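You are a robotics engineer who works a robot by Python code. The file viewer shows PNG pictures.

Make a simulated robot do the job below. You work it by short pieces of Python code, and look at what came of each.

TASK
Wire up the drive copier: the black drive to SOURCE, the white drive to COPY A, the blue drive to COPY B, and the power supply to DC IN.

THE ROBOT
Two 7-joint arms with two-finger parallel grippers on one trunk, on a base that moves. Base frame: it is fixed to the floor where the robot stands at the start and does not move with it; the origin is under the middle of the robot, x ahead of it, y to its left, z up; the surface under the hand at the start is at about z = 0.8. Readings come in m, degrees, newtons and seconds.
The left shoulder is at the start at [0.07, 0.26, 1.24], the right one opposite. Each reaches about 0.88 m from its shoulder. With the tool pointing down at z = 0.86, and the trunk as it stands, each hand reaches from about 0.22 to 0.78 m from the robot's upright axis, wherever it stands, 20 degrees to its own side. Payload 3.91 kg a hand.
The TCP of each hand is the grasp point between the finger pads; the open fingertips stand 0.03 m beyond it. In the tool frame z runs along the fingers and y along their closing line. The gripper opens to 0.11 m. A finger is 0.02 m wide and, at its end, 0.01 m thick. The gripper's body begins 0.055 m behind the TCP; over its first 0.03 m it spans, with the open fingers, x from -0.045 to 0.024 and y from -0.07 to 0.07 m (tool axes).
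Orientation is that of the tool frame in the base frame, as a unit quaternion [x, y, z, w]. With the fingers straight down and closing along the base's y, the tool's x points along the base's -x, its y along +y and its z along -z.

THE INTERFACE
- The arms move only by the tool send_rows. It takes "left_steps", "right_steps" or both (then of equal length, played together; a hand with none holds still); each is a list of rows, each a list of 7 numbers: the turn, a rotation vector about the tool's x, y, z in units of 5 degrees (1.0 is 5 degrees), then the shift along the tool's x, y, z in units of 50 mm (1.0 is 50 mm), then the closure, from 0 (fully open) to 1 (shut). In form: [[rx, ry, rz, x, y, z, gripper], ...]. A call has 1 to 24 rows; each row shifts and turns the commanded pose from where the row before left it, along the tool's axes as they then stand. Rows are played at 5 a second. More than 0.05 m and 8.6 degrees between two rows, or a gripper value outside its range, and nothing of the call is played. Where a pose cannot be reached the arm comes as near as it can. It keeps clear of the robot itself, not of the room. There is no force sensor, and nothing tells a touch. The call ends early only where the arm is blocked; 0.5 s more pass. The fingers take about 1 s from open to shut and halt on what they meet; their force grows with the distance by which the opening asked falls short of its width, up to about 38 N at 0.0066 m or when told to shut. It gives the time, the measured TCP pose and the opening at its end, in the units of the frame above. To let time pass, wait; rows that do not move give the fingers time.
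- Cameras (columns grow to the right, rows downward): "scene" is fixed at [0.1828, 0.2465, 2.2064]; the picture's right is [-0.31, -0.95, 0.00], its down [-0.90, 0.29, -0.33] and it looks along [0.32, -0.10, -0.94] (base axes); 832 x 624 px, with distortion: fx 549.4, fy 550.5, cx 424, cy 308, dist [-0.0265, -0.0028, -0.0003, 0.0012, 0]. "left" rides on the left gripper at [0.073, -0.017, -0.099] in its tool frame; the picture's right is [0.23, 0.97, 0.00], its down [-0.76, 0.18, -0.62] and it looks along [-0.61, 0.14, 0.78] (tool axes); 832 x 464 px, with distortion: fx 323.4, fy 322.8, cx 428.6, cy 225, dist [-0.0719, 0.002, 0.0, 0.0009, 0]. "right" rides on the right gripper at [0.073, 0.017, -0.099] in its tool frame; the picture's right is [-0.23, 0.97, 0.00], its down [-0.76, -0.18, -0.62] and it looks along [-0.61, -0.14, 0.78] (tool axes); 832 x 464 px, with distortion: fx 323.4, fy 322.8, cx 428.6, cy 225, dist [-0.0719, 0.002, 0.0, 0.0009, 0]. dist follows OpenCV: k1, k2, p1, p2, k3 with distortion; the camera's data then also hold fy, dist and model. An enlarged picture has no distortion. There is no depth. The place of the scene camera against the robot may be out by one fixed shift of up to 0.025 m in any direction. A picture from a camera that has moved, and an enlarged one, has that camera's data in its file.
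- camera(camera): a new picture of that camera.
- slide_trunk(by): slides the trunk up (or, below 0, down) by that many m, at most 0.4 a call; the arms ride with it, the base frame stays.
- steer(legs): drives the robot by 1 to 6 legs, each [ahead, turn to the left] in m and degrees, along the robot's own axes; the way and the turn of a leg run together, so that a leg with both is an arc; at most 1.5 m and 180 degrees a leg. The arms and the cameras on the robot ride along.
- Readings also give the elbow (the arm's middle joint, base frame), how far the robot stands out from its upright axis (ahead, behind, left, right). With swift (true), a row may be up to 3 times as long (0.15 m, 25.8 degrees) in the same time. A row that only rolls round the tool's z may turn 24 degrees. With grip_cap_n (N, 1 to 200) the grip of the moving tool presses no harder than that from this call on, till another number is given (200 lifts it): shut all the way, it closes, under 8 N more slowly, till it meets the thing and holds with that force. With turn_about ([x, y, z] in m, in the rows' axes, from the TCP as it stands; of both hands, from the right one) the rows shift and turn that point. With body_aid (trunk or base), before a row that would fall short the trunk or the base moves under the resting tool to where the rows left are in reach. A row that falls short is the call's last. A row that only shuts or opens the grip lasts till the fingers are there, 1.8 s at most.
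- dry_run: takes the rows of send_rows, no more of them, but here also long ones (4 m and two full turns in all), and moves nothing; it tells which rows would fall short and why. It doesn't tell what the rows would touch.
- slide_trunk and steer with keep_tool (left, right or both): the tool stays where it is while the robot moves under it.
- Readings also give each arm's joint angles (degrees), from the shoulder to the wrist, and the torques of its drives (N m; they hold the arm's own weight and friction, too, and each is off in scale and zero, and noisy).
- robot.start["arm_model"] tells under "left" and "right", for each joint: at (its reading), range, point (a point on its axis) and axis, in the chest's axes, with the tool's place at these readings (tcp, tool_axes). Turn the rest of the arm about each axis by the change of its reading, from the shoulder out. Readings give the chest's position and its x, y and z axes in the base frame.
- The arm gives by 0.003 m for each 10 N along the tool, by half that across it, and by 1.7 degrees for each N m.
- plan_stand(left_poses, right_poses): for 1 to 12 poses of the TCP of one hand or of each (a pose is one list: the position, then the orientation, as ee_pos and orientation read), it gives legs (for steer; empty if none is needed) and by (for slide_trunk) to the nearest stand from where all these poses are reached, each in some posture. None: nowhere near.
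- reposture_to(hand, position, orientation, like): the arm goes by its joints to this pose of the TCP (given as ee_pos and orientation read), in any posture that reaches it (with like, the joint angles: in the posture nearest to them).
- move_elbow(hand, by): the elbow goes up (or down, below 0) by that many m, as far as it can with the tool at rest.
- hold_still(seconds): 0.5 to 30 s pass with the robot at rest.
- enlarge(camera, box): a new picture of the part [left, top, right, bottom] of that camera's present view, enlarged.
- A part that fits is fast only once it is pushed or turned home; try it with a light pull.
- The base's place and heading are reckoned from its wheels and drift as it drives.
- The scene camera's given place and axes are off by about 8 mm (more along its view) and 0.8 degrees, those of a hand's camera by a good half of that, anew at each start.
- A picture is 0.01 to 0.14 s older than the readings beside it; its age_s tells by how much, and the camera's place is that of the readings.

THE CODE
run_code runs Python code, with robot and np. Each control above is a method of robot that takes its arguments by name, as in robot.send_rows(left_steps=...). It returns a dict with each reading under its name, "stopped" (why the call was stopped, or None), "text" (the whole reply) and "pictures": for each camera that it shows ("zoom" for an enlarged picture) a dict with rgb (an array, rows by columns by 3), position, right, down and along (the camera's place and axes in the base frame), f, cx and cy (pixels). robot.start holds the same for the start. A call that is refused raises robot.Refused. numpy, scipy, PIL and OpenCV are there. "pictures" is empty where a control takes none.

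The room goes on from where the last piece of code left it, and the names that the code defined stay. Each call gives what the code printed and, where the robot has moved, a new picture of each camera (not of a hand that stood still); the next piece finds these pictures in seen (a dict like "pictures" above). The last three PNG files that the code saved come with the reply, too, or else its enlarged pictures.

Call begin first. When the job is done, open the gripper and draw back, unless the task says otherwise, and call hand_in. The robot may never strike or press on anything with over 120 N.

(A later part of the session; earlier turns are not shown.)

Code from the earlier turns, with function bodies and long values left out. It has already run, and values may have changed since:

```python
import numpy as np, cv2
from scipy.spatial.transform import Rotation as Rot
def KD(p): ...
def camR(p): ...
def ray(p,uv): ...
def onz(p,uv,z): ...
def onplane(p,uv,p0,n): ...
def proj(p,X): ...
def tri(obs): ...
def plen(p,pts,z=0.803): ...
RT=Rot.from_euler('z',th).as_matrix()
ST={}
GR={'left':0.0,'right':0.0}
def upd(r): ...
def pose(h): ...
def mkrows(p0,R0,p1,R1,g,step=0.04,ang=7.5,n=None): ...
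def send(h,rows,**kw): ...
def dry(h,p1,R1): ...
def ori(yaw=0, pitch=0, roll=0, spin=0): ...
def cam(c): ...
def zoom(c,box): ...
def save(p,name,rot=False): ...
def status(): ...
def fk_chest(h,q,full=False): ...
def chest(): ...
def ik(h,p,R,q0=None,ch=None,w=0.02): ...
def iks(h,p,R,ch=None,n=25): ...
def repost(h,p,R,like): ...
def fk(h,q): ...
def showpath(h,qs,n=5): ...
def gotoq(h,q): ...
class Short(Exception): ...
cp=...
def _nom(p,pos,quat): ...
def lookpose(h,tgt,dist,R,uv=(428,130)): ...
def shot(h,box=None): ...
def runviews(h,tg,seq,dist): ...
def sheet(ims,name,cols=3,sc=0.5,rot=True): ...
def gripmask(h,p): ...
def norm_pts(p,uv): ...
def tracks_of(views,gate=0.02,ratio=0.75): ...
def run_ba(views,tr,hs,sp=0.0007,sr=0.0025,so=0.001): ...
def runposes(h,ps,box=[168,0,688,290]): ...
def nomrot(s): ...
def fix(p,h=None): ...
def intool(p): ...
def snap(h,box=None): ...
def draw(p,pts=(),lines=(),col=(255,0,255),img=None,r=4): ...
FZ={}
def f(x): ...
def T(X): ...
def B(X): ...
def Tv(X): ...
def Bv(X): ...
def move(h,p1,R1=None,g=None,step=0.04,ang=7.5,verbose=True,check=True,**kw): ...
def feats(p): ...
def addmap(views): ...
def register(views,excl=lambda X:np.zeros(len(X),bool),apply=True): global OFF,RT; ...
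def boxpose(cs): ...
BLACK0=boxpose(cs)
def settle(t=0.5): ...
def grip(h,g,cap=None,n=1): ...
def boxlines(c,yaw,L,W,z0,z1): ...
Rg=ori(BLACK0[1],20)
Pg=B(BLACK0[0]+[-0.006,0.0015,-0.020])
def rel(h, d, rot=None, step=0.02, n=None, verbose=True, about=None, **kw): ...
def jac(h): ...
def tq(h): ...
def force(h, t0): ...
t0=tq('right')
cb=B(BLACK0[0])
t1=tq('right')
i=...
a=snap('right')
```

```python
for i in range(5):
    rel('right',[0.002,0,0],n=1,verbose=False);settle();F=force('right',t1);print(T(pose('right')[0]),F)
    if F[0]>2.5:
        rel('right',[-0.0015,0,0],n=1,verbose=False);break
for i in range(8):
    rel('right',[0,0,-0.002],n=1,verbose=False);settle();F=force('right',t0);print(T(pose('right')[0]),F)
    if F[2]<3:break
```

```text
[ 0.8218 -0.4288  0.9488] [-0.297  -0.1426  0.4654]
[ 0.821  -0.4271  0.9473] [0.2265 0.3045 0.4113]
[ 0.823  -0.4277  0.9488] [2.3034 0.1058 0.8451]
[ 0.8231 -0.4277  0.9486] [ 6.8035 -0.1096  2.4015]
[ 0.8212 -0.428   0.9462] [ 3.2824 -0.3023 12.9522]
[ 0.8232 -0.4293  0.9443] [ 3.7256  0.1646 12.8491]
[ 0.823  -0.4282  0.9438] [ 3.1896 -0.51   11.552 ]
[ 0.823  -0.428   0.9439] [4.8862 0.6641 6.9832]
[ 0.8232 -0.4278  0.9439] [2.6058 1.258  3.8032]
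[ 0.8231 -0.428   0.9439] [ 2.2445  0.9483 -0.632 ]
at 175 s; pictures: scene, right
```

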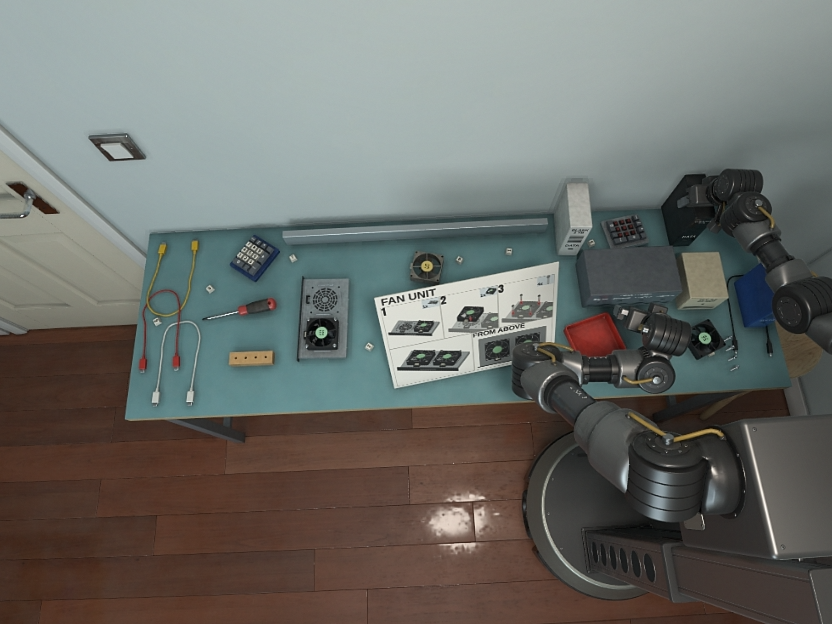

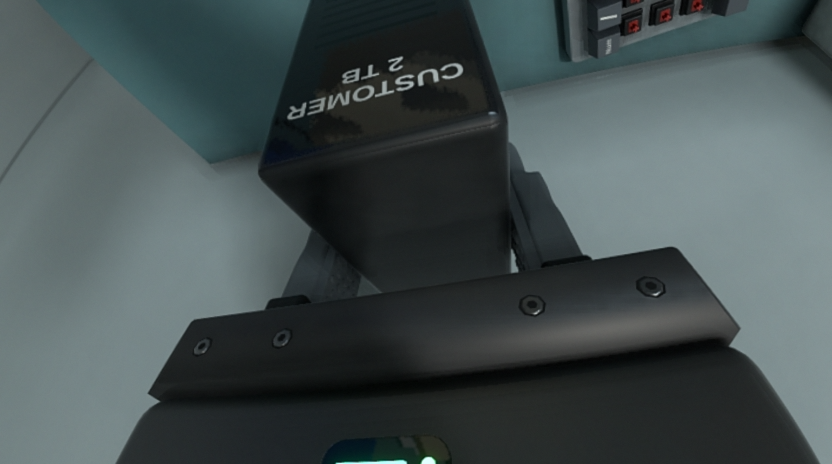

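```python
grip('right',0.3);rel('right',[-0.002,0,0.004],n=1,verbose=False);grip('right',0.0)
p,R_=pose('right');move('right',p-R_[:,2]*0.085,R_,step=0.03)
pl=intool(FZ['la'])
for uv in[(455,38),(415,90),(368,93),(320,145),(270,175),(205,240),(160,247),(78,322)]: print(uv,(onplane(pl,uv,[0.009,0,0],[1,0,0])*1000).round(1),(onplane(pl,uv,[0.013,0,0],[1,0,0])*1000).round(1))
move('right',B([0.62,-0.44,1.02]),ori(0,20));settle()
p1=snap('right',[200,0,700,280]);save(p1,'a.png')
move('right',B([0.60,-0.43,0.97]),ori(0,20));settle()
p2=snap('right',[200,0,700,280]);save(p2,'b.png');status()
```

```text
right width 0.0767 None
right width 0.1099 None
right at T [ 0.7927 -0.4283  1.0205] err mm [-1.  -1.   0.7] deg [-0.  -0.4 -0. ] w 0.1099 q [ 46  -8 -17  62  28 -90  -8]
(455, 38) [  9.  -65.5  27.2] [ 13.  -62.4  18.7]
(415, 90) [  9.  -64.1   3.8] [ 13.  -61.1  -3. ]
(368, 93) [  9.  -70.1  -0.1] [ 13.  -66.6  -6.7]
(320, 145) [  9.  -69.3 -16.8] [ 13.  -65.9 -22.2]
(270, 175) [  9.  -71.2 -25.5] [ 13.  -67.7 -30.2]
(205, 240) [  9.  -70.7 -39.1] [ 13.  -67.2 -42.9]
(160, 247) [  9.  -74.  -41.2] [ 13.  -70.3 -44.9]
(78, 322) [  9.  -73.7 -52.6] [ 13.  -70.  -55.5]
right at T [ 0.6202 -0.4401  1.0202] err mm [ 0.2 -0.1  0.2] deg [-0.1 -0.2  0.2] w 0.1099 q [  22   -1  -20  109    1 -111   19]
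right at T [ 0.6011 -0.43    0.9695] err mm [ 1.1 -0.  -0.5] deg [-0.1  0.   0.2] w 0.1099 q [  17    1  -24  107    1 -104   23]
left [ 0.5042 -0.2153  0.9803] 0.11 [38.9, 21.2, -90.2, 124.3, 74.9, -100.7, -0.7] elbow [0.3753 0.0708 1.0752]
right [ 0.601  -0.4302  0.9698] 0.1099 [17.3, 1.3, -23.9, 107.4, 0.9, -104.3, 22.9] elbow [ 0.2881 -0.553   1.0084]
[0.0043, -0.3111, -14.2] [0.0023, -0.3122, 1.3606] [-0.871, 0.069] [0.546, 0.284, 0.428, 0.325]
at 183 s; pictures: scene, right, a.png, b.png
```

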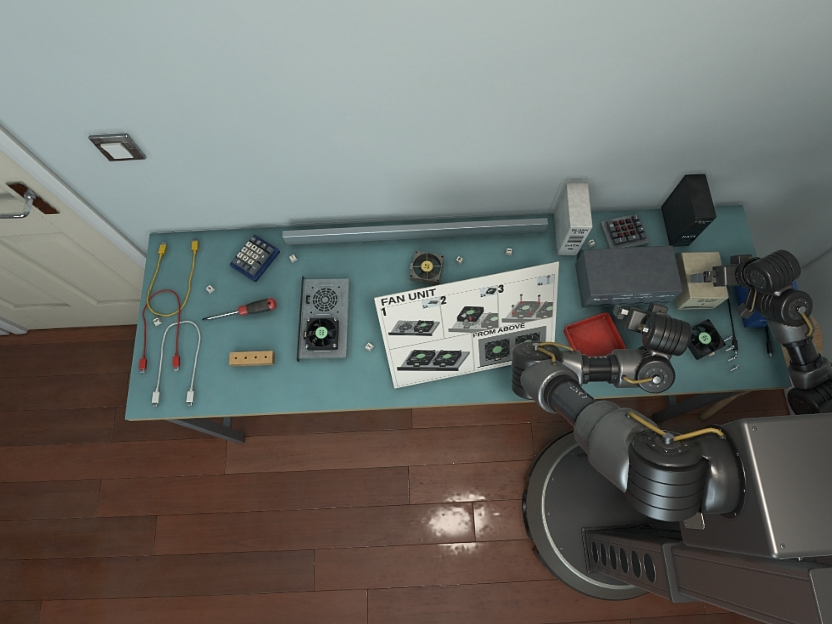

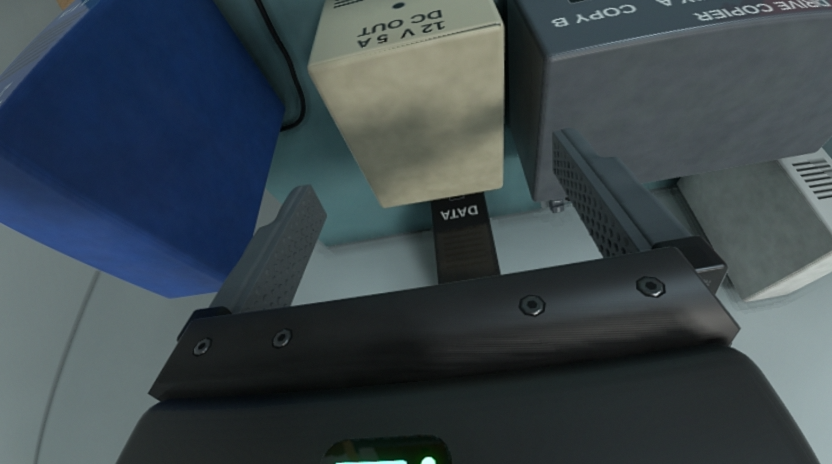

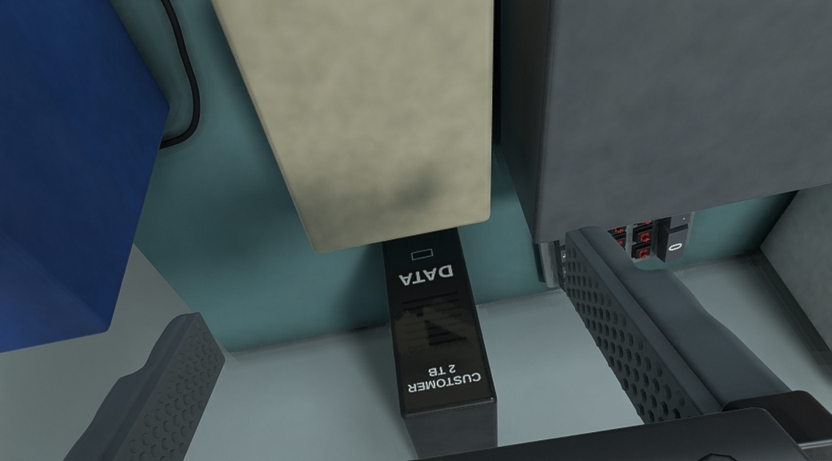

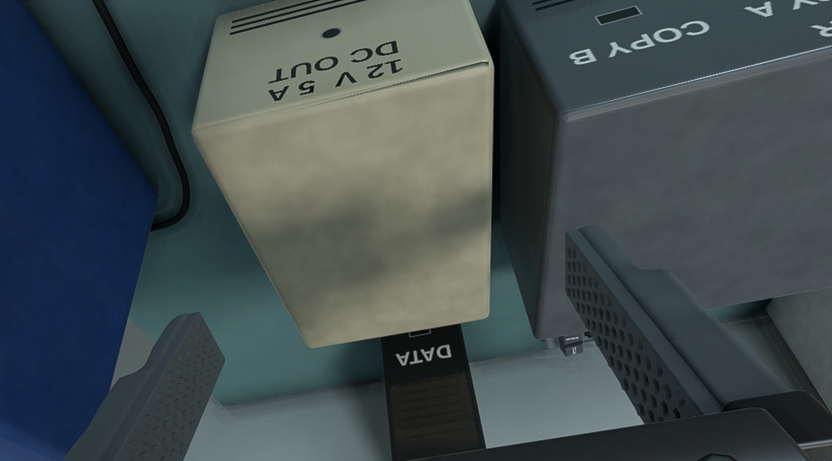

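```python
for k,o in {'BL':[(p1,(491,220)),(p2,(490,317))],'BR':[(p1,(314,253)),(p2,(307,349))],'copBR':[(p1,(536,243)),(p2,(535,338))],'port':[(p1,(422,255)),(p2,(419,332))]}.items():
    X,e=tri(o);print(k,T(X),np.round(np.array(e)*1000,1))
for z in(0.881,0.884):
    cs={k:T(onz(p2,uv,z)) for k,uv in dict(FL=(495,62),FR=(191,130),BL=(490,317),BR=(307,349)).items()};print(cs,boxpose(cs))
print('copier',T(onz(p2,(556,115),0.892)),T(onz(p2,(535,338),0.892)))
print('blue',T(onz(p1,(108,331),0.963)),'lead',[T(onz(p2,uv,0.803)) for uv in[(97,0),(145,100),(183,180),(180,212),(152,227)]])
```

```text
BL [ 0.7062 -0.3876  0.8872] [0.2 0.2]
BR [ 0.6975 -0.4843  0.8916] [0.1 0.1]
copBR [ 0.7239 -0.3649  0.8936] [0.6 0.6]
port [ 0.7579 -0.4282  0.8503] [0.2 0.2]
{'FL': array([ 0.5839, -0.3821,  0.881 ]), 'FR': array([ 0.5795, -0.4828,  0.881 ]), 'BL': array([ 0.7146, -0.3867,  0.881 ]), 'BR': array([ 0.7117, -0.4894,  0.881 ])} (array([ 0.6474, -0.4352,  0.881 ]), np.float64(-2.4654100770949645), np.float64(0.13157662656506983), np.float64(0.1017389260746593))
{'FL': array([ 0.5823, -0.3826,  0.884 ]), 'FR': array([ 0.578 , -0.4814,  0.884 ]), 'BL': array([ 0.7105, -0.3872,  0.884 ]), 'BR': array([ 0.7077, -0.4879,  0.884 ])} (array([ 0.6446, -0.4348,  0.884 ]), np.float64(-2.4654100770949685), np.float64(0.12908844116981516), np.float64(0.099814987784125))
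copier [ 0.5993 -0.3651  0.892 ] [ 0.7261 -0.365   0.892 ]
blue [ 0.6487 -0.5559  0.963 ] lead [array([ 0.5609, -0.5241,  0.803 ]), array([ 0.6004, -0.53  ,  0.803 ]), array([ 0.6434, -0.5366,  0.803 ]), array([ 0.662 , -0.5499,  0.803 ]), array([ 0.6673, -0.5715,  0.803 ])]
at 183 s; pictures: none, as the robot has not moved
```

```python
PSU0=(np.array([0.643,-0.4345,0.885]),-2.3)
Rg=ori(PSU0[1],15);Pg=B([0.643-0.005,-0.4345-0.0015,0.886])
grip('right',0.035)
move('right',Pg+[0,0,0.045],Rg,step=0.02);settle()
r=upd(robot.move_elbow(hand='right',by=0.05));status()
a=snap('right',[200,0,700,280]);save(draw(a,lines=boxlines(PSU0[0],PSU0[1],0.128,0.099,0.801,0.885)+[[B([0.598,-0.365,0.892]),B([0.726,-0.365,0.892])]]),'a.png')
at=intool(a)
print([ (onplane(at,uv,at_p,at_n)*1000).round(1) for at_p,at_n in[(a['ctool'][1].T@(np.array([0,0,0.885])-a['ctool'][0]),a['ctool'][1].T@[0,0,1])] for uv in[proj(a,B([0.58,-0.3825,0.885])),proj(a,B([0.70,-0.3873,0.885])),proj(a,B([0.70,-0.4865,0.885]))]])
```

```text
right width 0.106 None
right at T [ 0.6399 -0.4349  0.9315] err mm [1.9 1.1 0.5] deg [ 0.2  0.3 -0.1] w 0.106 q [  21   -2  -19   93    2 -100   20]
left [ 0.5043 -0.2151  0.9801] 0.11 [38.9, 21.2, -90.2, 124.3, 74.9, -100.6, -0.7] elbow [0.3753 0.0708 1.0752]
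right [ 0.6395 -0.4352  0.9316] 0.106 [24.4, -10.5, 4.3, 87.2, -62.9, -102.9, 62.0] elbow [ 0.3287 -0.4904  1.0364]
[0.0043, -0.3111, -14.2] [0.0026, -0.312, 1.3606] [-0.871, 0.069] [0.591, 0.284, 0.428, 0.326]
[array([70.8, 49.7, 28. ]), array([-45.3,  49.6,  58.8]), array([-49.1, -49.6,  59.5])]
at 186 s; pictures: scene, right, a.png
```

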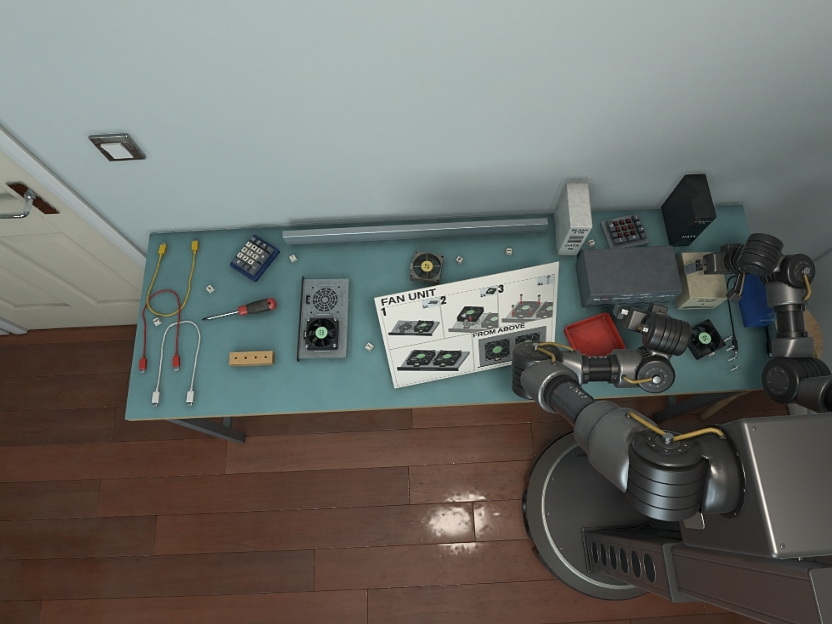

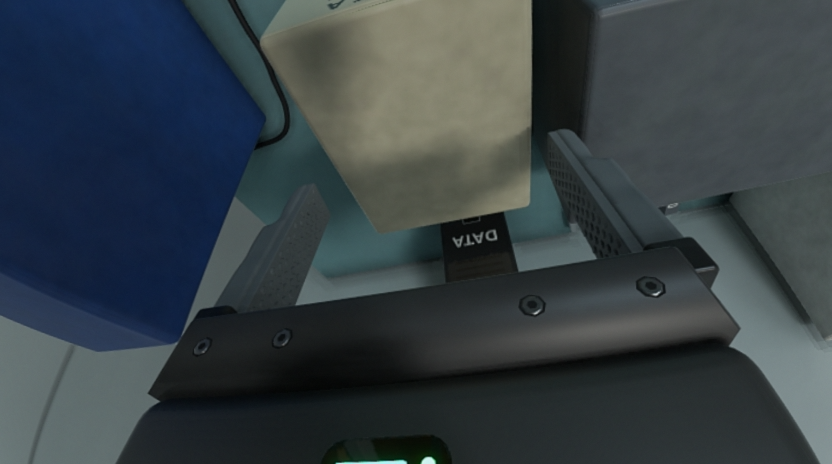

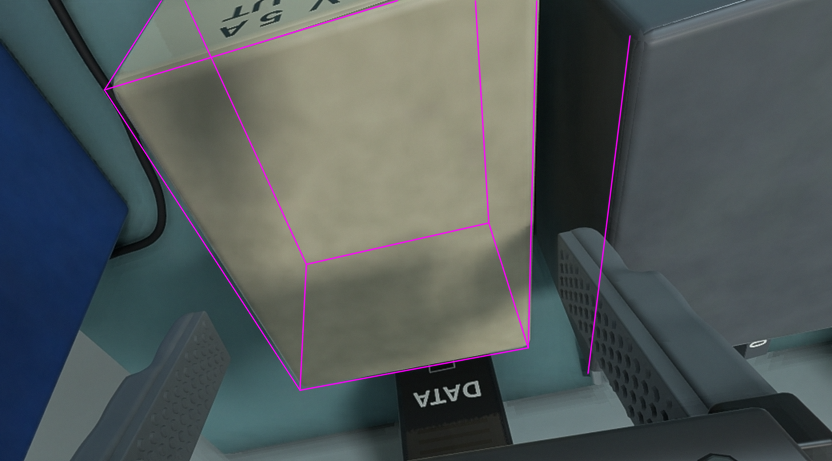

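```python
t0=tq('right')
for dz in(0.015,0.01,0.01,0.01):
    rel('right',[0,0,-dz],n=3,verbose=False);settle();F=force('right',t0);print(T(pose('right')[0]),F)
    if abs(F[2])>4: raise Exception('contact')
t0=tq('right')
grip('right',1.0);settle();print(force('right',t0))
rel('right',[0,0,0.014],step=0.004);settle();print(force('right',t0),T(pose('right')[0]))
```

```text
[ 0.6369 -0.4374  0.9168] [-1.6591 -1.9364  1.179 ]
[ 0.6388 -0.4372  0.9065] [-3.3349 -2.0033  1.8418]
[ 0.638  -0.4368  0.8955] [-3.0229 -2.3413  1.7881]
[ 0.638  -0.437   0.8866] [-2.7545 -3.2767  1.4703]
right width 0.1 None
[-0.1318 -3.8455  1.5881]
right at T [ 0.6381 -0.4377  0.9015] moved mm [ 0.7 -3.3 15. ] w 0.1
[ 1.7939  0.8852 14.6413] [ 0.6393 -0.4373  0.9001]
at 195 s; pictures: scene, right
```

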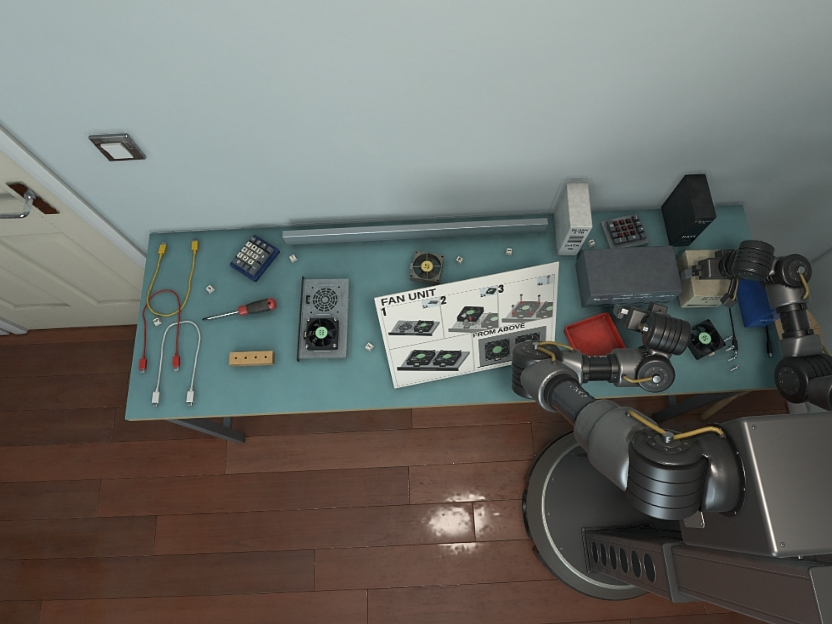

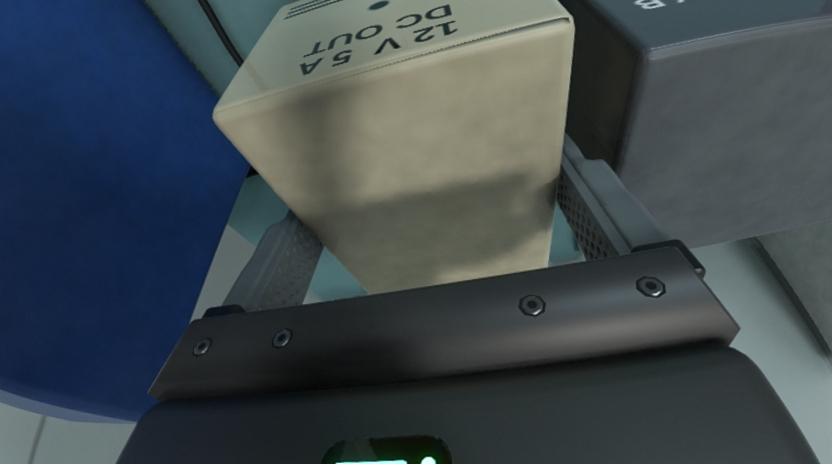

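```python
lv=snap('left',[0,0,400,223])
cpsu=B([0.644,-0.437,0.885])
rel('right',[-0.022,-0.028,0],rot=[0,0,-7.7],about=cpsu,n=8);settle();print(force('right',t0))
rel('right',[0,0,-0.007],n=3);settle();print(force('right',t0))
lv=snap('left',[0,0,400,223]);save(draw(lv,lines=boxlines(np.array([0.622,-0.465]),-10,0.128,0.1,0.801,0.885)[:1]),'a.png',True)
print('fan corner',T(onz(lv,proj(lv,B([0.545,-0.444,0.826])),0.826)))
```

```text
right at T [ 0.6156 -0.4631  0.8996] moved mm [-23.6 -25.8  -0.5] w 0.1
[-1.2863  0.423  15.0742]
right at T [ 0.6161 -0.4634  0.8929] moved mm [ 0.5 -0.4 -6.7] w 0.1
[-2.5325  0.3345 15.2755]
fan corner [ 0.545 -0.444  0.826]
at 200 s; pictures: scene, right, a.png
```

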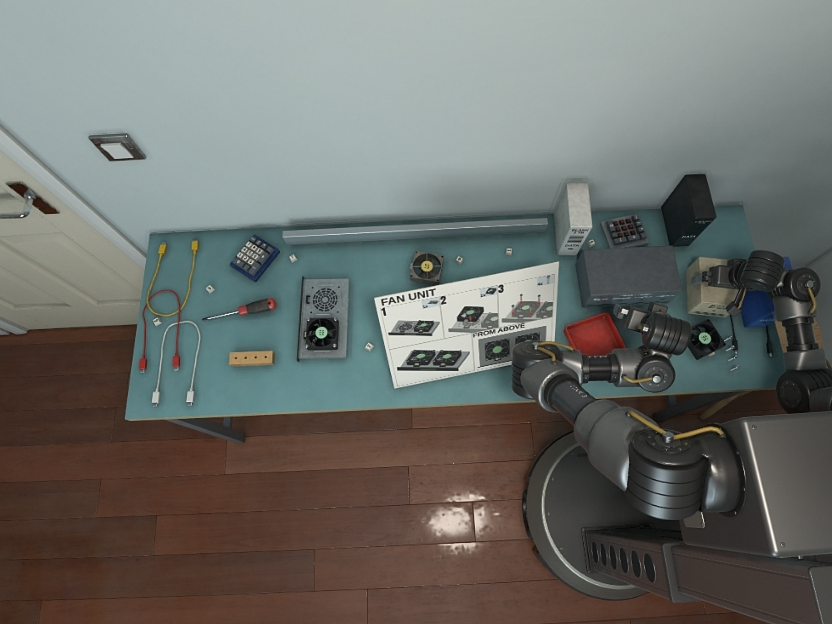

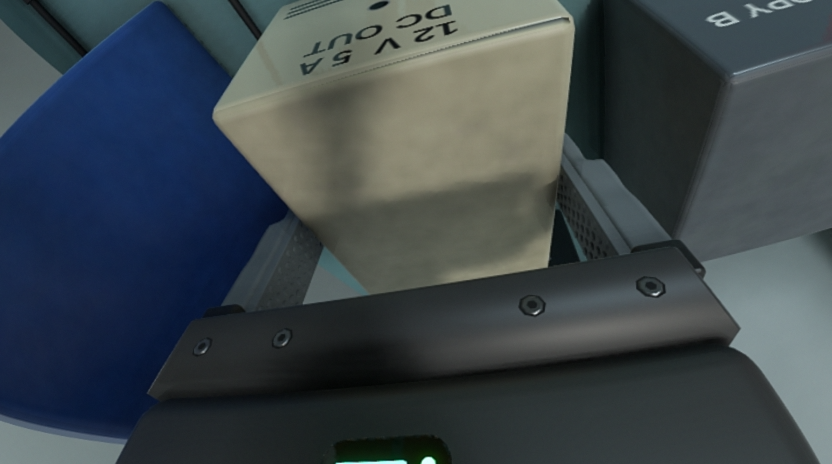

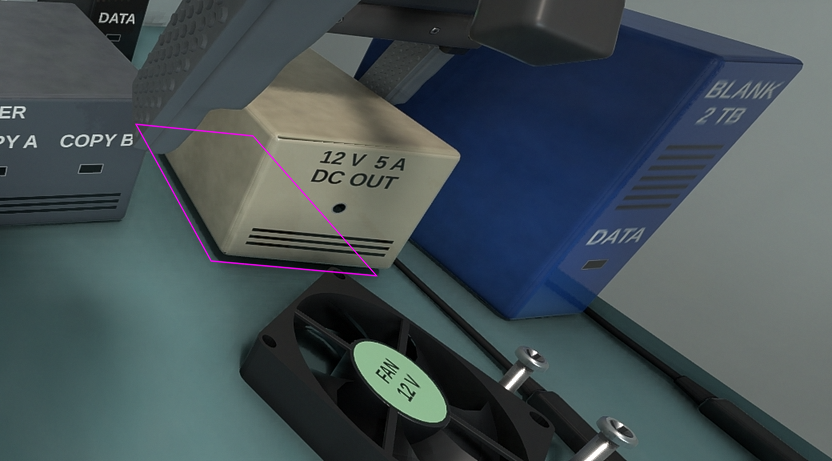

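```python
print('fan corner',T(onz(lv,(831-338,460-270),0.826)),'lead',T(onz(lv,(831-400,460-262),0.803)),T(onz(lv,(831-500,460-360),0.803)))
def setdown(h,t0,n=10,d=0.002,lim=3):
    for i in range(n):
        rel(h,[0,0,-d],n=1,verbose=False);settle();F=force(h,t0);print(T(pose(h)[0]),F.round(1))
        if F[2]<lim:break
setdown('right',t0)
grip('right',0.02)
rel('right',[0,0,0.06],n=4)
move('right',B([0.66,-0.42,1.0]),ori(0,25));settle()
a=snap('right',[200,0,700,280]);save(draw(a,lines=boxlines(np.array([0.621,-0.4635]),-10,0.128,0.1,0.801,0.885)+boxlines(np.array([0.8275,-0.428]),0,0.127,0.055,0.801,0.963)),'a.png')
```

```text
fan corner [ 0.5384 -0.4504  0.826 ] lead [ 0.5557 -0.5265  0.803 ] [ 0.501  -0.5202  0.803 ]
[ 0.6159 -0.4636  0.8907] [-2.9 -0.3 15.3]
[ 0.6151 -0.4632  0.8889] [-2.8  0.  15.9]
[ 0.6163 -0.4643  0.8884] [-2.1 -0.1 15.4]
[ 0.6161 -0.4621  0.886 ] [-2.8 -0.5 13.6]
[ 0.6162 -0.462   0.8861] [-4.4 -1.1  7.3]
[ 0.6161 -0.4621  0.886 ] [-2.8  2.5  1.2]
right width 0.1079 None
right at T [ 0.6163 -0.4642  0.9418] moved mm [-0.6 -0.1 61.7] w 0.1079
right at T [ 0.6594 -0.4184  0.9997] err mm [-0.6  1.6 -0.3] deg [ 0.1 -0.   0.3] w 0.1079 q [  24   -3  -16  100  -18 -100   34]
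at 211 s; pictures: scene, right, a.png
```

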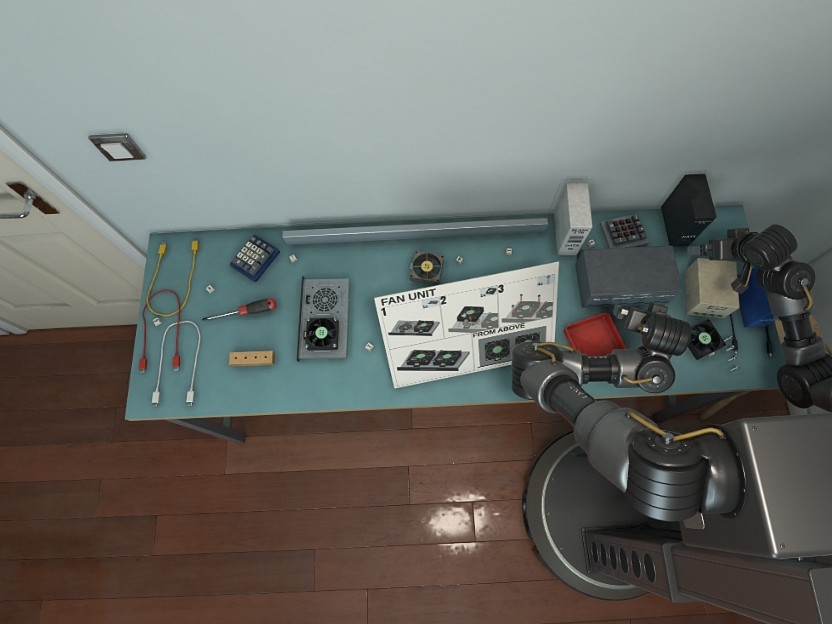

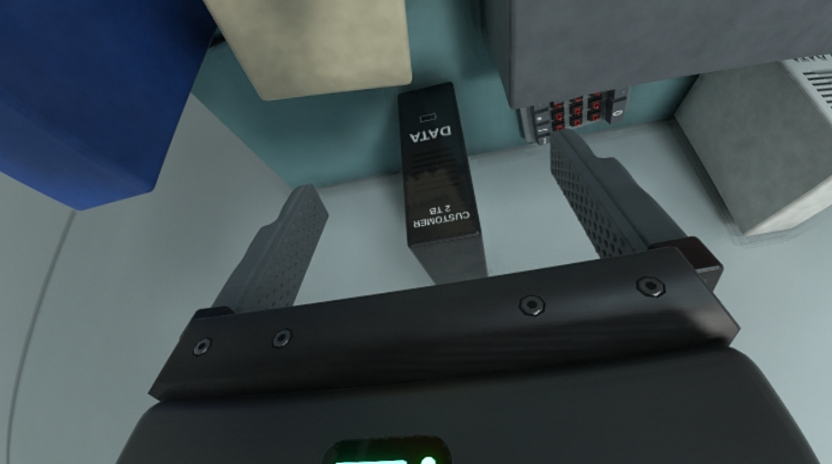

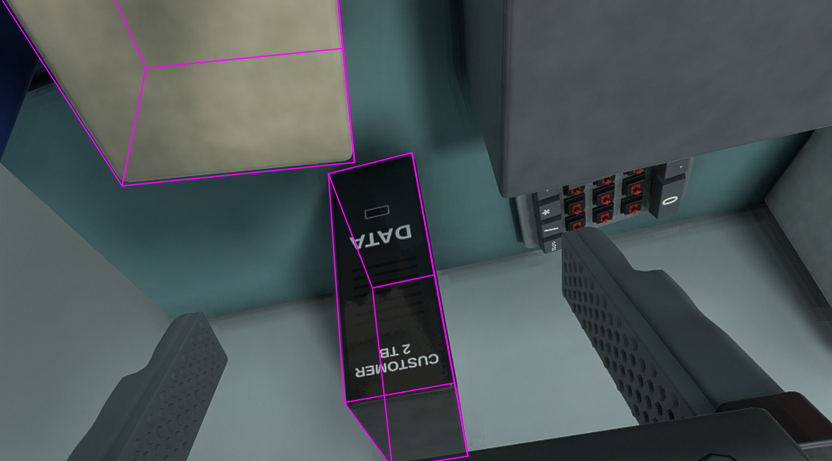

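```python
RT0=Rot.from_euler('z',-15.3,degrees=True).as_matrix()
CARD={}
for k,o in cp.items():
    X,e=tri([(fix(p,'left'),uv) for p,uv in o]); CARD[k]=X@RT0; print(k,CARD[k],np.round(e,4))
lib9=r'''
_s=np.linspace(0,1,25)
CARDP=np.array([(CARD['BR']*(1-a)+CARD['TR']*a)*(1-b)+(CARD['BL']*(1-a)+CARD['TL']*a)*b for a in _s for b in _s])
def boxpts(c,yaw,L,W,z1):
    Rz=Rot.from_euler('z',yaw,degrees=True).as_matrix()
    return np.array([np.r_[c[:2],0]+Rz@[a*L,b*W,0]+[0,0,z] for a in np.linspace(-.5,.5,9) for b in np.linspace(-.5,.5,5) for z in(z1,z1-0.03,z1-0.06)])
def segd(P,a,b):
    t=np.clip((P-a)@(b-a)/((b-a)@(b-a)+1e-12),0,1);return np.linalg.norm(P-(a+t[:,None]*(b-a)),axis=1).min()
def clear(h,P=None,q=None):
    P=CARDP if P is None else P
    tc,R_,pts=fk(h,ST[h+'_joint angles'] if q is None else q);pts=T(pts);tc=T(tc);Rt=RT.T@R_
    d={'upper':segd(P,pts[1],pts[3])-0.06,'fore':segd(P,pts[3],pts[4])-0.045,'wrist':min(segd(P,pts[4],pts[5])-0.045,segd(P,pts[5],pts[6])-0.045)}
    L=(P-tc)@Rt
    def bd(lo,hi): return np.linalg.norm(np.maximum(np.maximum(np.array(lo)-L,L-np.array(hi)),0),axis=1).min()
    d['body']=bd([-0.045,-0.075,-0.135],[0.026,0.075,-0.053]);s=0.017 if h=='right' else -0.017
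    d['cam']=np.linalg.norm(L-[0.082,s,-0.11],axis=1).min()-0.032
    return {k:int(v*1000) for k,v in d.items()}
'''
open('lib9.py','w').write(lib9); exec(lib9)
print(clear('left'),T(fk('left',ST['left_joint angles'])[2]))
for P,o in(([0.815,-0.10,0.943],(0,20)),([0.725,-0.092,0.866],(0,22))):
    for q,e,m,pts in iks('left',B(P),ori(*o),None,14)[:4]: print(np.round(q),round(m),T(pts[3]),clear('left',q=q))
```

```text
TR [ 0.6149 -0.012   1.0661] [0.0028 0.0028]
TL [0.5503 0.4068 1.0636] [0.0015 0.0015]
BL [0.4006 0.3785 0.8085] [0.0016 0.0011 0.0006]
BR [ 0.4654 -0.0342  0.8085] [0.003 0.003]
{'upper': 140, 'fore': 155, 'wrist': 195, 'body': 136, 'cam': 216} [[ 0.1462 -0.1085  1.3614]
 [ 0.1462 -0.0362  1.3613]
 [ 0.2124  0.0049  1.2788]
 [ 0.3741  0.072   1.0776]
 [ 0.3597 -0.161   1.0947]
 [ 0.4153 -0.1808  1.145 ]
 [ 0.441  -0.1904  1.0973]]
[ 56.   6. -25.  38. -44. -62.  59.] 29 [ 0.4735 -0.0111  1.1706] {'upper': 114, 'fore': 44, 'wrist': 76, 'body': 130, 'cam': 111}
[ 68. -18.  61.  27.  57. -26. -80.] 5 [ 0.4925 -0.1294  1.2367] {'upper': 180, 'fore': 139, 'wrist': 125, 'body': 130, 'cam': 111}
[ 38.  14. -31.  63. -47. -63.  71.] 37 [0.3954 0.0379 1.0846] {'upper': 130, 'fore': -31, 'wrist': -29, 'body': 73, 'cam': 73}
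[ 41.  16. -38.  62. -50. -58.  80.] 34 [0.4079 0.0493 1.0999] {'upper': 125, 'fore': -29, 'wrist': -22, 'body': 73, 'cam': 73}
at 211 s; pictures: none, as the robot has not moved
```

```python
lib10=r'''
def base():
    x,y,hd=ST['robot x, y, heading'];p=T([x,y,0]);return p[0],p[1],(hd-np.degrees(np.arctan2(RT[1,0],RT[0,0]))+180)%360-180
def relpose(p,yaw=0,pitch=0,roll=0):
    u,v,hd=base();return B(np.array([u,v,0])+Rot.from_euler('z',hd,degrees=True).apply(p)),ori(yaw+hd,pitch,roll)
def move2(pl,Rl,pr,Rr,step=0.035,ang=6,check=True,n=None):
    a0,A0=pose('left');b0,B0=pose('right')
    if Rl is None:Rl=A0
    if Rr is None:Rr=B0
    if n is None:n=max(len(mkrows(a0,A0,pl,Rl,0,step,ang)),len(mkrows(b0,B0,pr,Rr,0,step,ang)))
    if check:
        m=min(24,max(2,n//2))
        t=robot.dry_run(left_steps=mkrows(a0,A0,pl,Rl,GR['left'],n=m),right_steps=mkrows(b0,B0,pr,Rr,GR['right'],n=m))['text']
        if not t.startswith('every row'): raise Short(t)
    L=mkrows(a0,A0,pl,Rl,GR['left'],n=n);R=mkrows(b0,B0,pr,Rr,GR['right'],n=n)
    for i in range(0,n,24):
        r=upd(robot.send_rows(left_steps=L[i:i+24],right_steps=R[i:i+24]))
        if r['stopped']: raise Short(str(r['stopped']))
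    for h,p1 in(('left',pl),('right',pr)): print(h,'at T',T(pose(h)[0]),'err',np.round(Tv(pose(h)[0]-p1)*1000,1),'w',ST[h+'_width'],'q',np.round(ST[h+'_joint angles']).astype(int),'elb',T(ST[h+'_elbow']).round(2))
def drive(legs,**kw):
    r=upd(robot.steer(legs=[[float(a),float(b)] for a,b in legs],**kw));print('base',np.round(base(),3),r['stopped'])
    if r['stopped']: raise Short(str(r['stopped']))
def turnto(hd,**kw): drive([[0,(hd-base()[2]+180)%360-180]],**kw)
'''
open('lib10.py','w').write(lib10); exec(lib10)
grip('right',0.0)
upd(robot.slide_trunk(by=0.06));print(base())
move2(*relpose([0.48,0.13,1.10],-10,55),*relpose([0.52,-0.16,1.12],10,55));print(clear('left'))
move2(*relpose([0.50,0.16,1.20],-10,68),*relpose([0.50,-0.16,1.20],10,68));print(clear('left'));status()
```

```text
right width 0.1079 None
(np.float64(0.07855447299295104), np.float64(-0.2959173091143026), np.float64(0.16931870386051173))
left at T [ 0.5583 -0.1647  1.1004] err [ 0.1 -0.2  0.4] w 0.11 q [  82   29 -132  131   17  -85  104] elb [0.49 0.13 1.35]
right at T [ 0.5981 -0.4543  1.1198] err [-0.9  0.  -0.2] w 0.1079 q [ 25  31 -44 128 -21 -78  67] elb [ 0.31 -0.74  1.13]
{'upper': 246, 'fore': 211, 'wrist': 196, 'body': 130, 'cam': 200}
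left at T [ 0.5781 -0.1357  1.2008] err [ 0.1 -1.3  0.8] w 0.11 q [  92   35 -121  139  -20  -89  132] elb [0.47 0.16 1.41]
right at T [ 0.5776 -0.4536  1.2003] err [-1.3  0.9  0.3] w 0.1079 q [ 59  41 -77 139 -40 -88 116] elb [ 0.41 -0.78  1.27]
{'upper': 307, 'fore': 270, 'wrist': 220, 'body': 159, 'cam': 197}
left [ 0.5781 -0.1357  1.2008] 0.11 [91.6, 35.4, -121.4, 139.3, -20.3, -89.3, 131.8] elbow [0.4726 0.1624 1.412 ]
right [ 0.5776 -0.4536  1.2003] 0.1079 [58.7, 40.7, -76.9, 139.2, -39.8, -88.1, 115.9] elbow [ 0.4111 -0.7798  1.2688]
[0.0043, -0.3111, -14.2] [0.003, -0.313, 1.4205] [-0.931, 0.009] [0.544, 0.284, 0.536, 0.556]
at 216 s; pictures: scene, right, left
```

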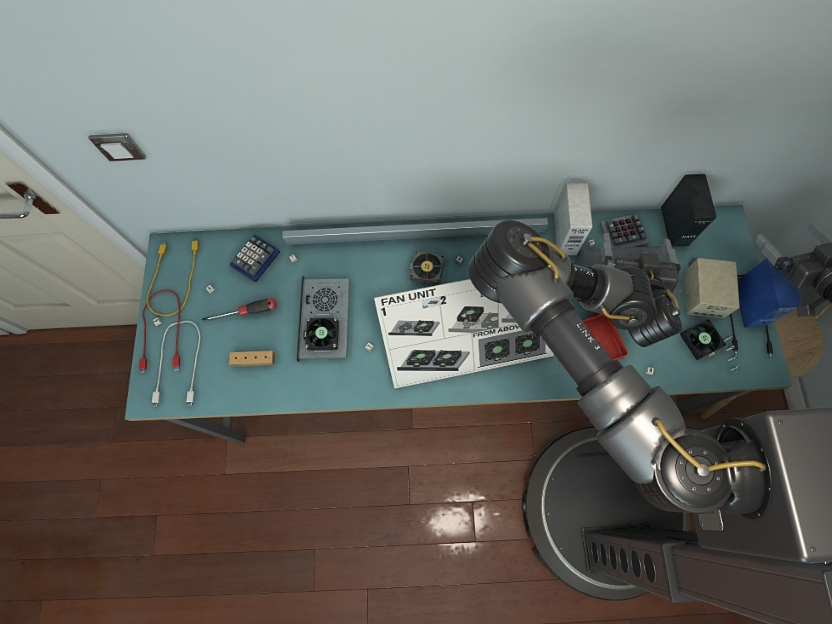

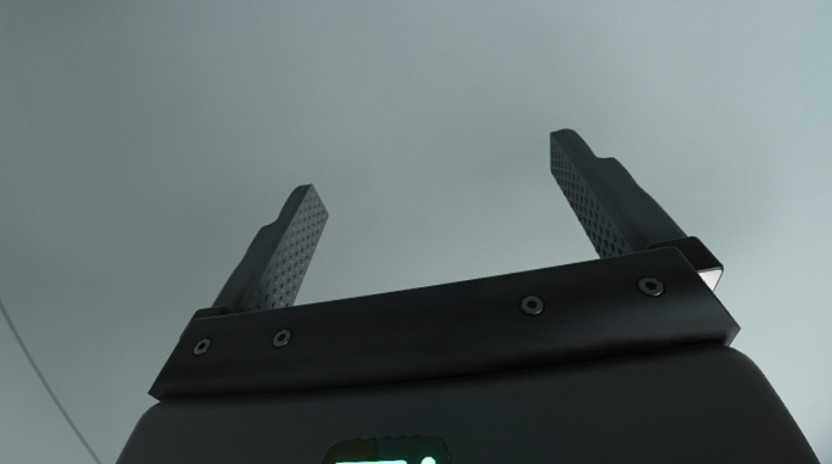

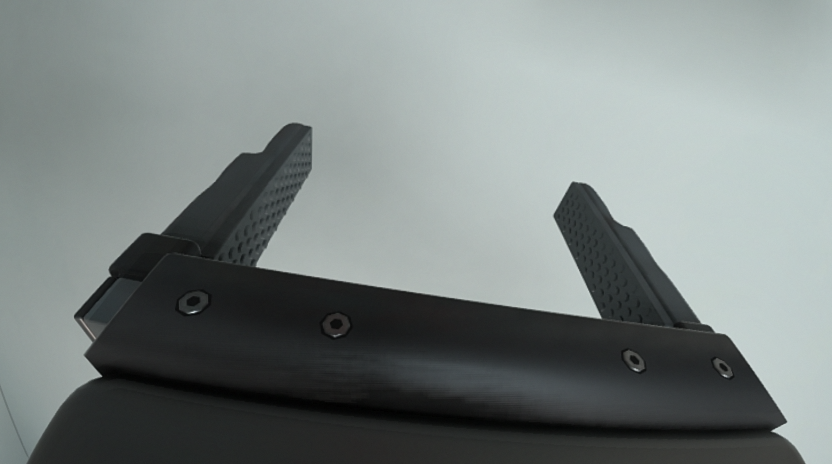

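```python
drive([[-0.08,0],[0,90]])
drive([[1.22,0]])
turnto(0);status()
```

```text
base [-0.005 -0.299 92.369] None
base [-0.054  0.929 92.569] None
base [-0.051  0.928 -2.331] None
left [0.4519 1.0694 1.2008] 0.11 [91.4, 35.1, -120.9, 139.2, -23.0, -89.6, 134.6] elbow [0.3585 1.368  1.4092]
right [0.4404 0.7515 1.1996] 0.1079 [58.5, 40.8, -76.7, 139.3, -40.0, -88.0, 116.0] elbow [0.2599 0.4304 1.2662]
[0.1823, 0.9067, -16.7] [0.1787, 0.9065, 1.4207] [-0.93, 0.01] [0.544, 0.284, 0.533, 0.557]
at 232 s; pictures: scene, right, left
```

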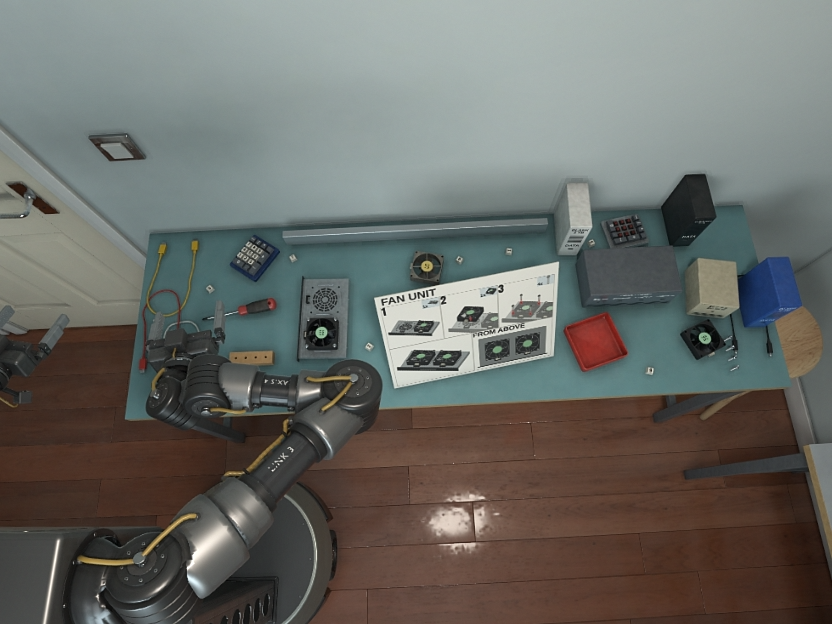

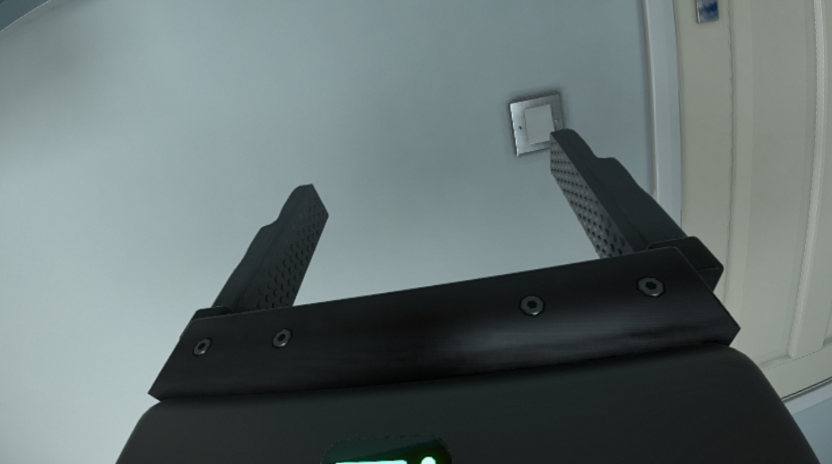

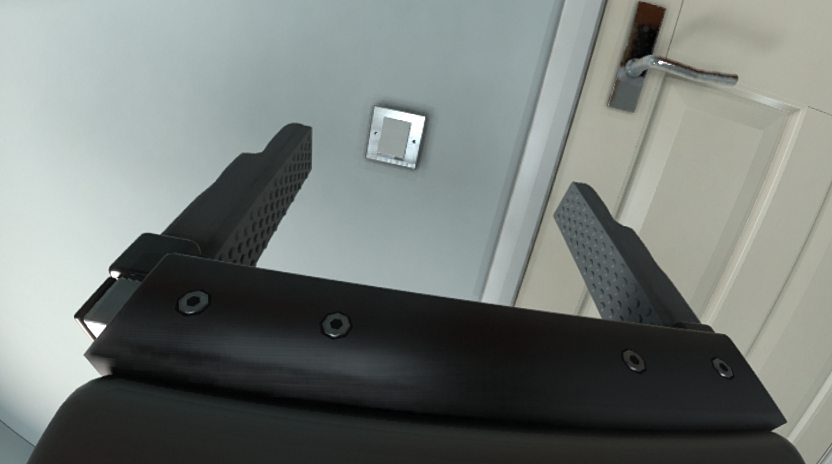

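```python
move2(B([0.50,1.08,1.02]),ori(-25,10),B([0.50,0.82,1.02]),ori(25,10));settle()
cl=snap('left',[150,0,710,312]);cr=snap('right',[150,0,710,312]);save(cl,'a.png');save(cr,'b.png')
```

```text
Traceback (most recent call last):
  File "code49", line 2, in <module>
    move2(B([0.50,1.08,1.02]),ori(-25,10),B([0.50,0.82,1.02]),ori(25,10));settle()
    ~~~~~^^^^^^^^^^^^^^^^^^^^^^^^^^^^^^^^^^^^^^^^^^^^^^^^^^^^^^^^^^^^^^^^
Short: left hand would fall short: row 3, 4, 5 (row 3: the arm would meet the robot's body; short by 0.01 m and 3.0 degrees; another posture of the arm reaches the last pose; with body_aid the robot looks for a place from which the rows are in reach)
right hand would fall short: row 4, 5 (row 4: the arm would meet the robot's body; short by 0.026 m and 8.0 degrees; another posture of the arm reaches the last pose; with body_aid the robot looks for a place from which the rows are in reach)
at 232 s; pictures: scene
```

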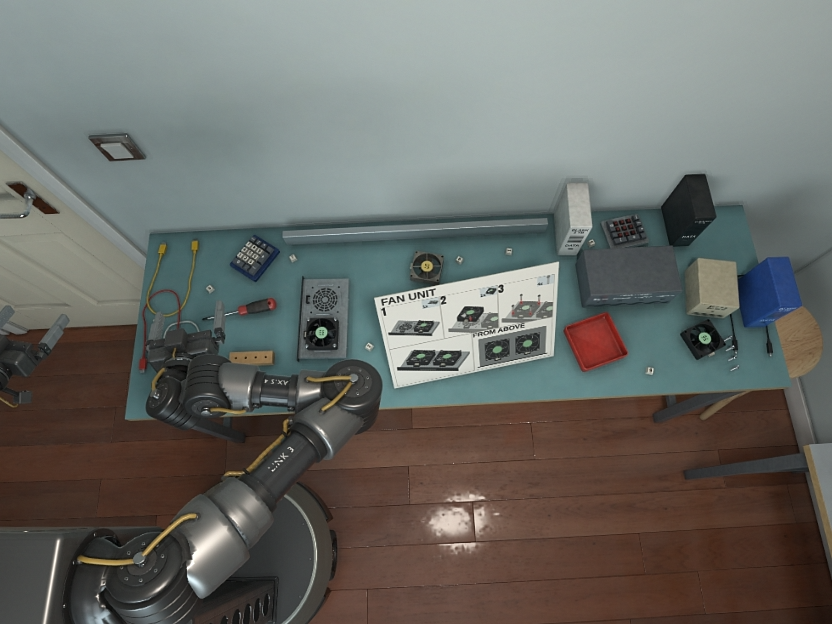

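```python
print(dry('left',B([0.50,1.10,1.02]),ori(-25,10)));print(dry('right',B([0.50,0.78,1.02]),ori(25,10)))
print(dry('left',B([0.50,1.10,1.0]),ori(-25,30)));print(dry('right',B([0.50,0.78,1.0]),ori(25,30)))
print(dry('left',B([0.50,1.10,1.02]),ori(-45,10)));print(dry('right',B([0.50,0.78,1.02]),ori(45,10)))
```

```text
left hand would fall short: row 2, 3 (row 2: the arm would meet the robot's body; short by 0.02 m and 6.0 degrees; another posture of the arm reaches the last pose; with body_aid the robot looks for a place from which the rows are in reach)
right hand would fall short: row 3, 4 (row 3: the arm would meet the robot's body; short by 0.021 m and 7.0 degrees; another posture of the arm reaches the last pose; with body_aid the robot looks for a place from which the rows are in reach)
every row is in reach
right hand would fall short: row 1, 2, 3 (row 1: the arm would meet the robot's body; short by 0.012 m and 2.0 degrees; another posture of the arm reaches the last pose; with body_aid the robot looks for a place from which the rows are in reach)
every row is in reach
every row is in reach
at 232 s; pictures: scene
```

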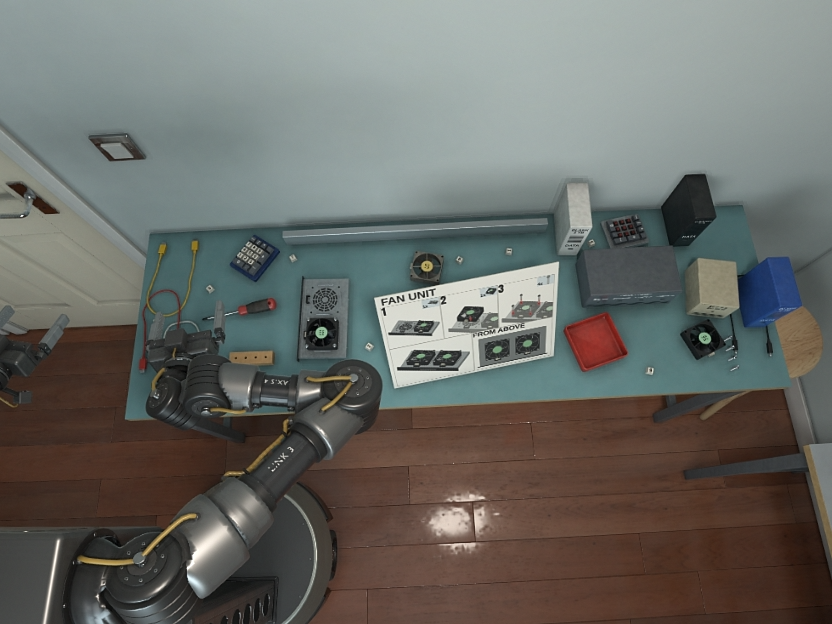

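```python
move2(B([0.50,1.10,1.02]),ori(-45,10),B([0.50,0.78,1.02]),ori(45,10));settle()
cl=snap('left',[150,0,710,312]);cr=snap('right',[150,0,710,312]);save(cl,'a.png');save(cr,'b.png')
```

```text
left at T [0.5002 1.1001 1.0191] err [ 0.2  0.1 -0.9] w 0.11 q [  91   26 -123   95  -48   -6  114] elb [0.38 1.31 1.41]
right at T [0.5004 0.781  1.0205] err [0.4 1.  0.5] w 0.1079 q [  27   -4  -22   90   31 -111  -55] elb [0.2 0.7 1.1]
at 238 s; pictures: scene, right, left, a.png, b.png
```

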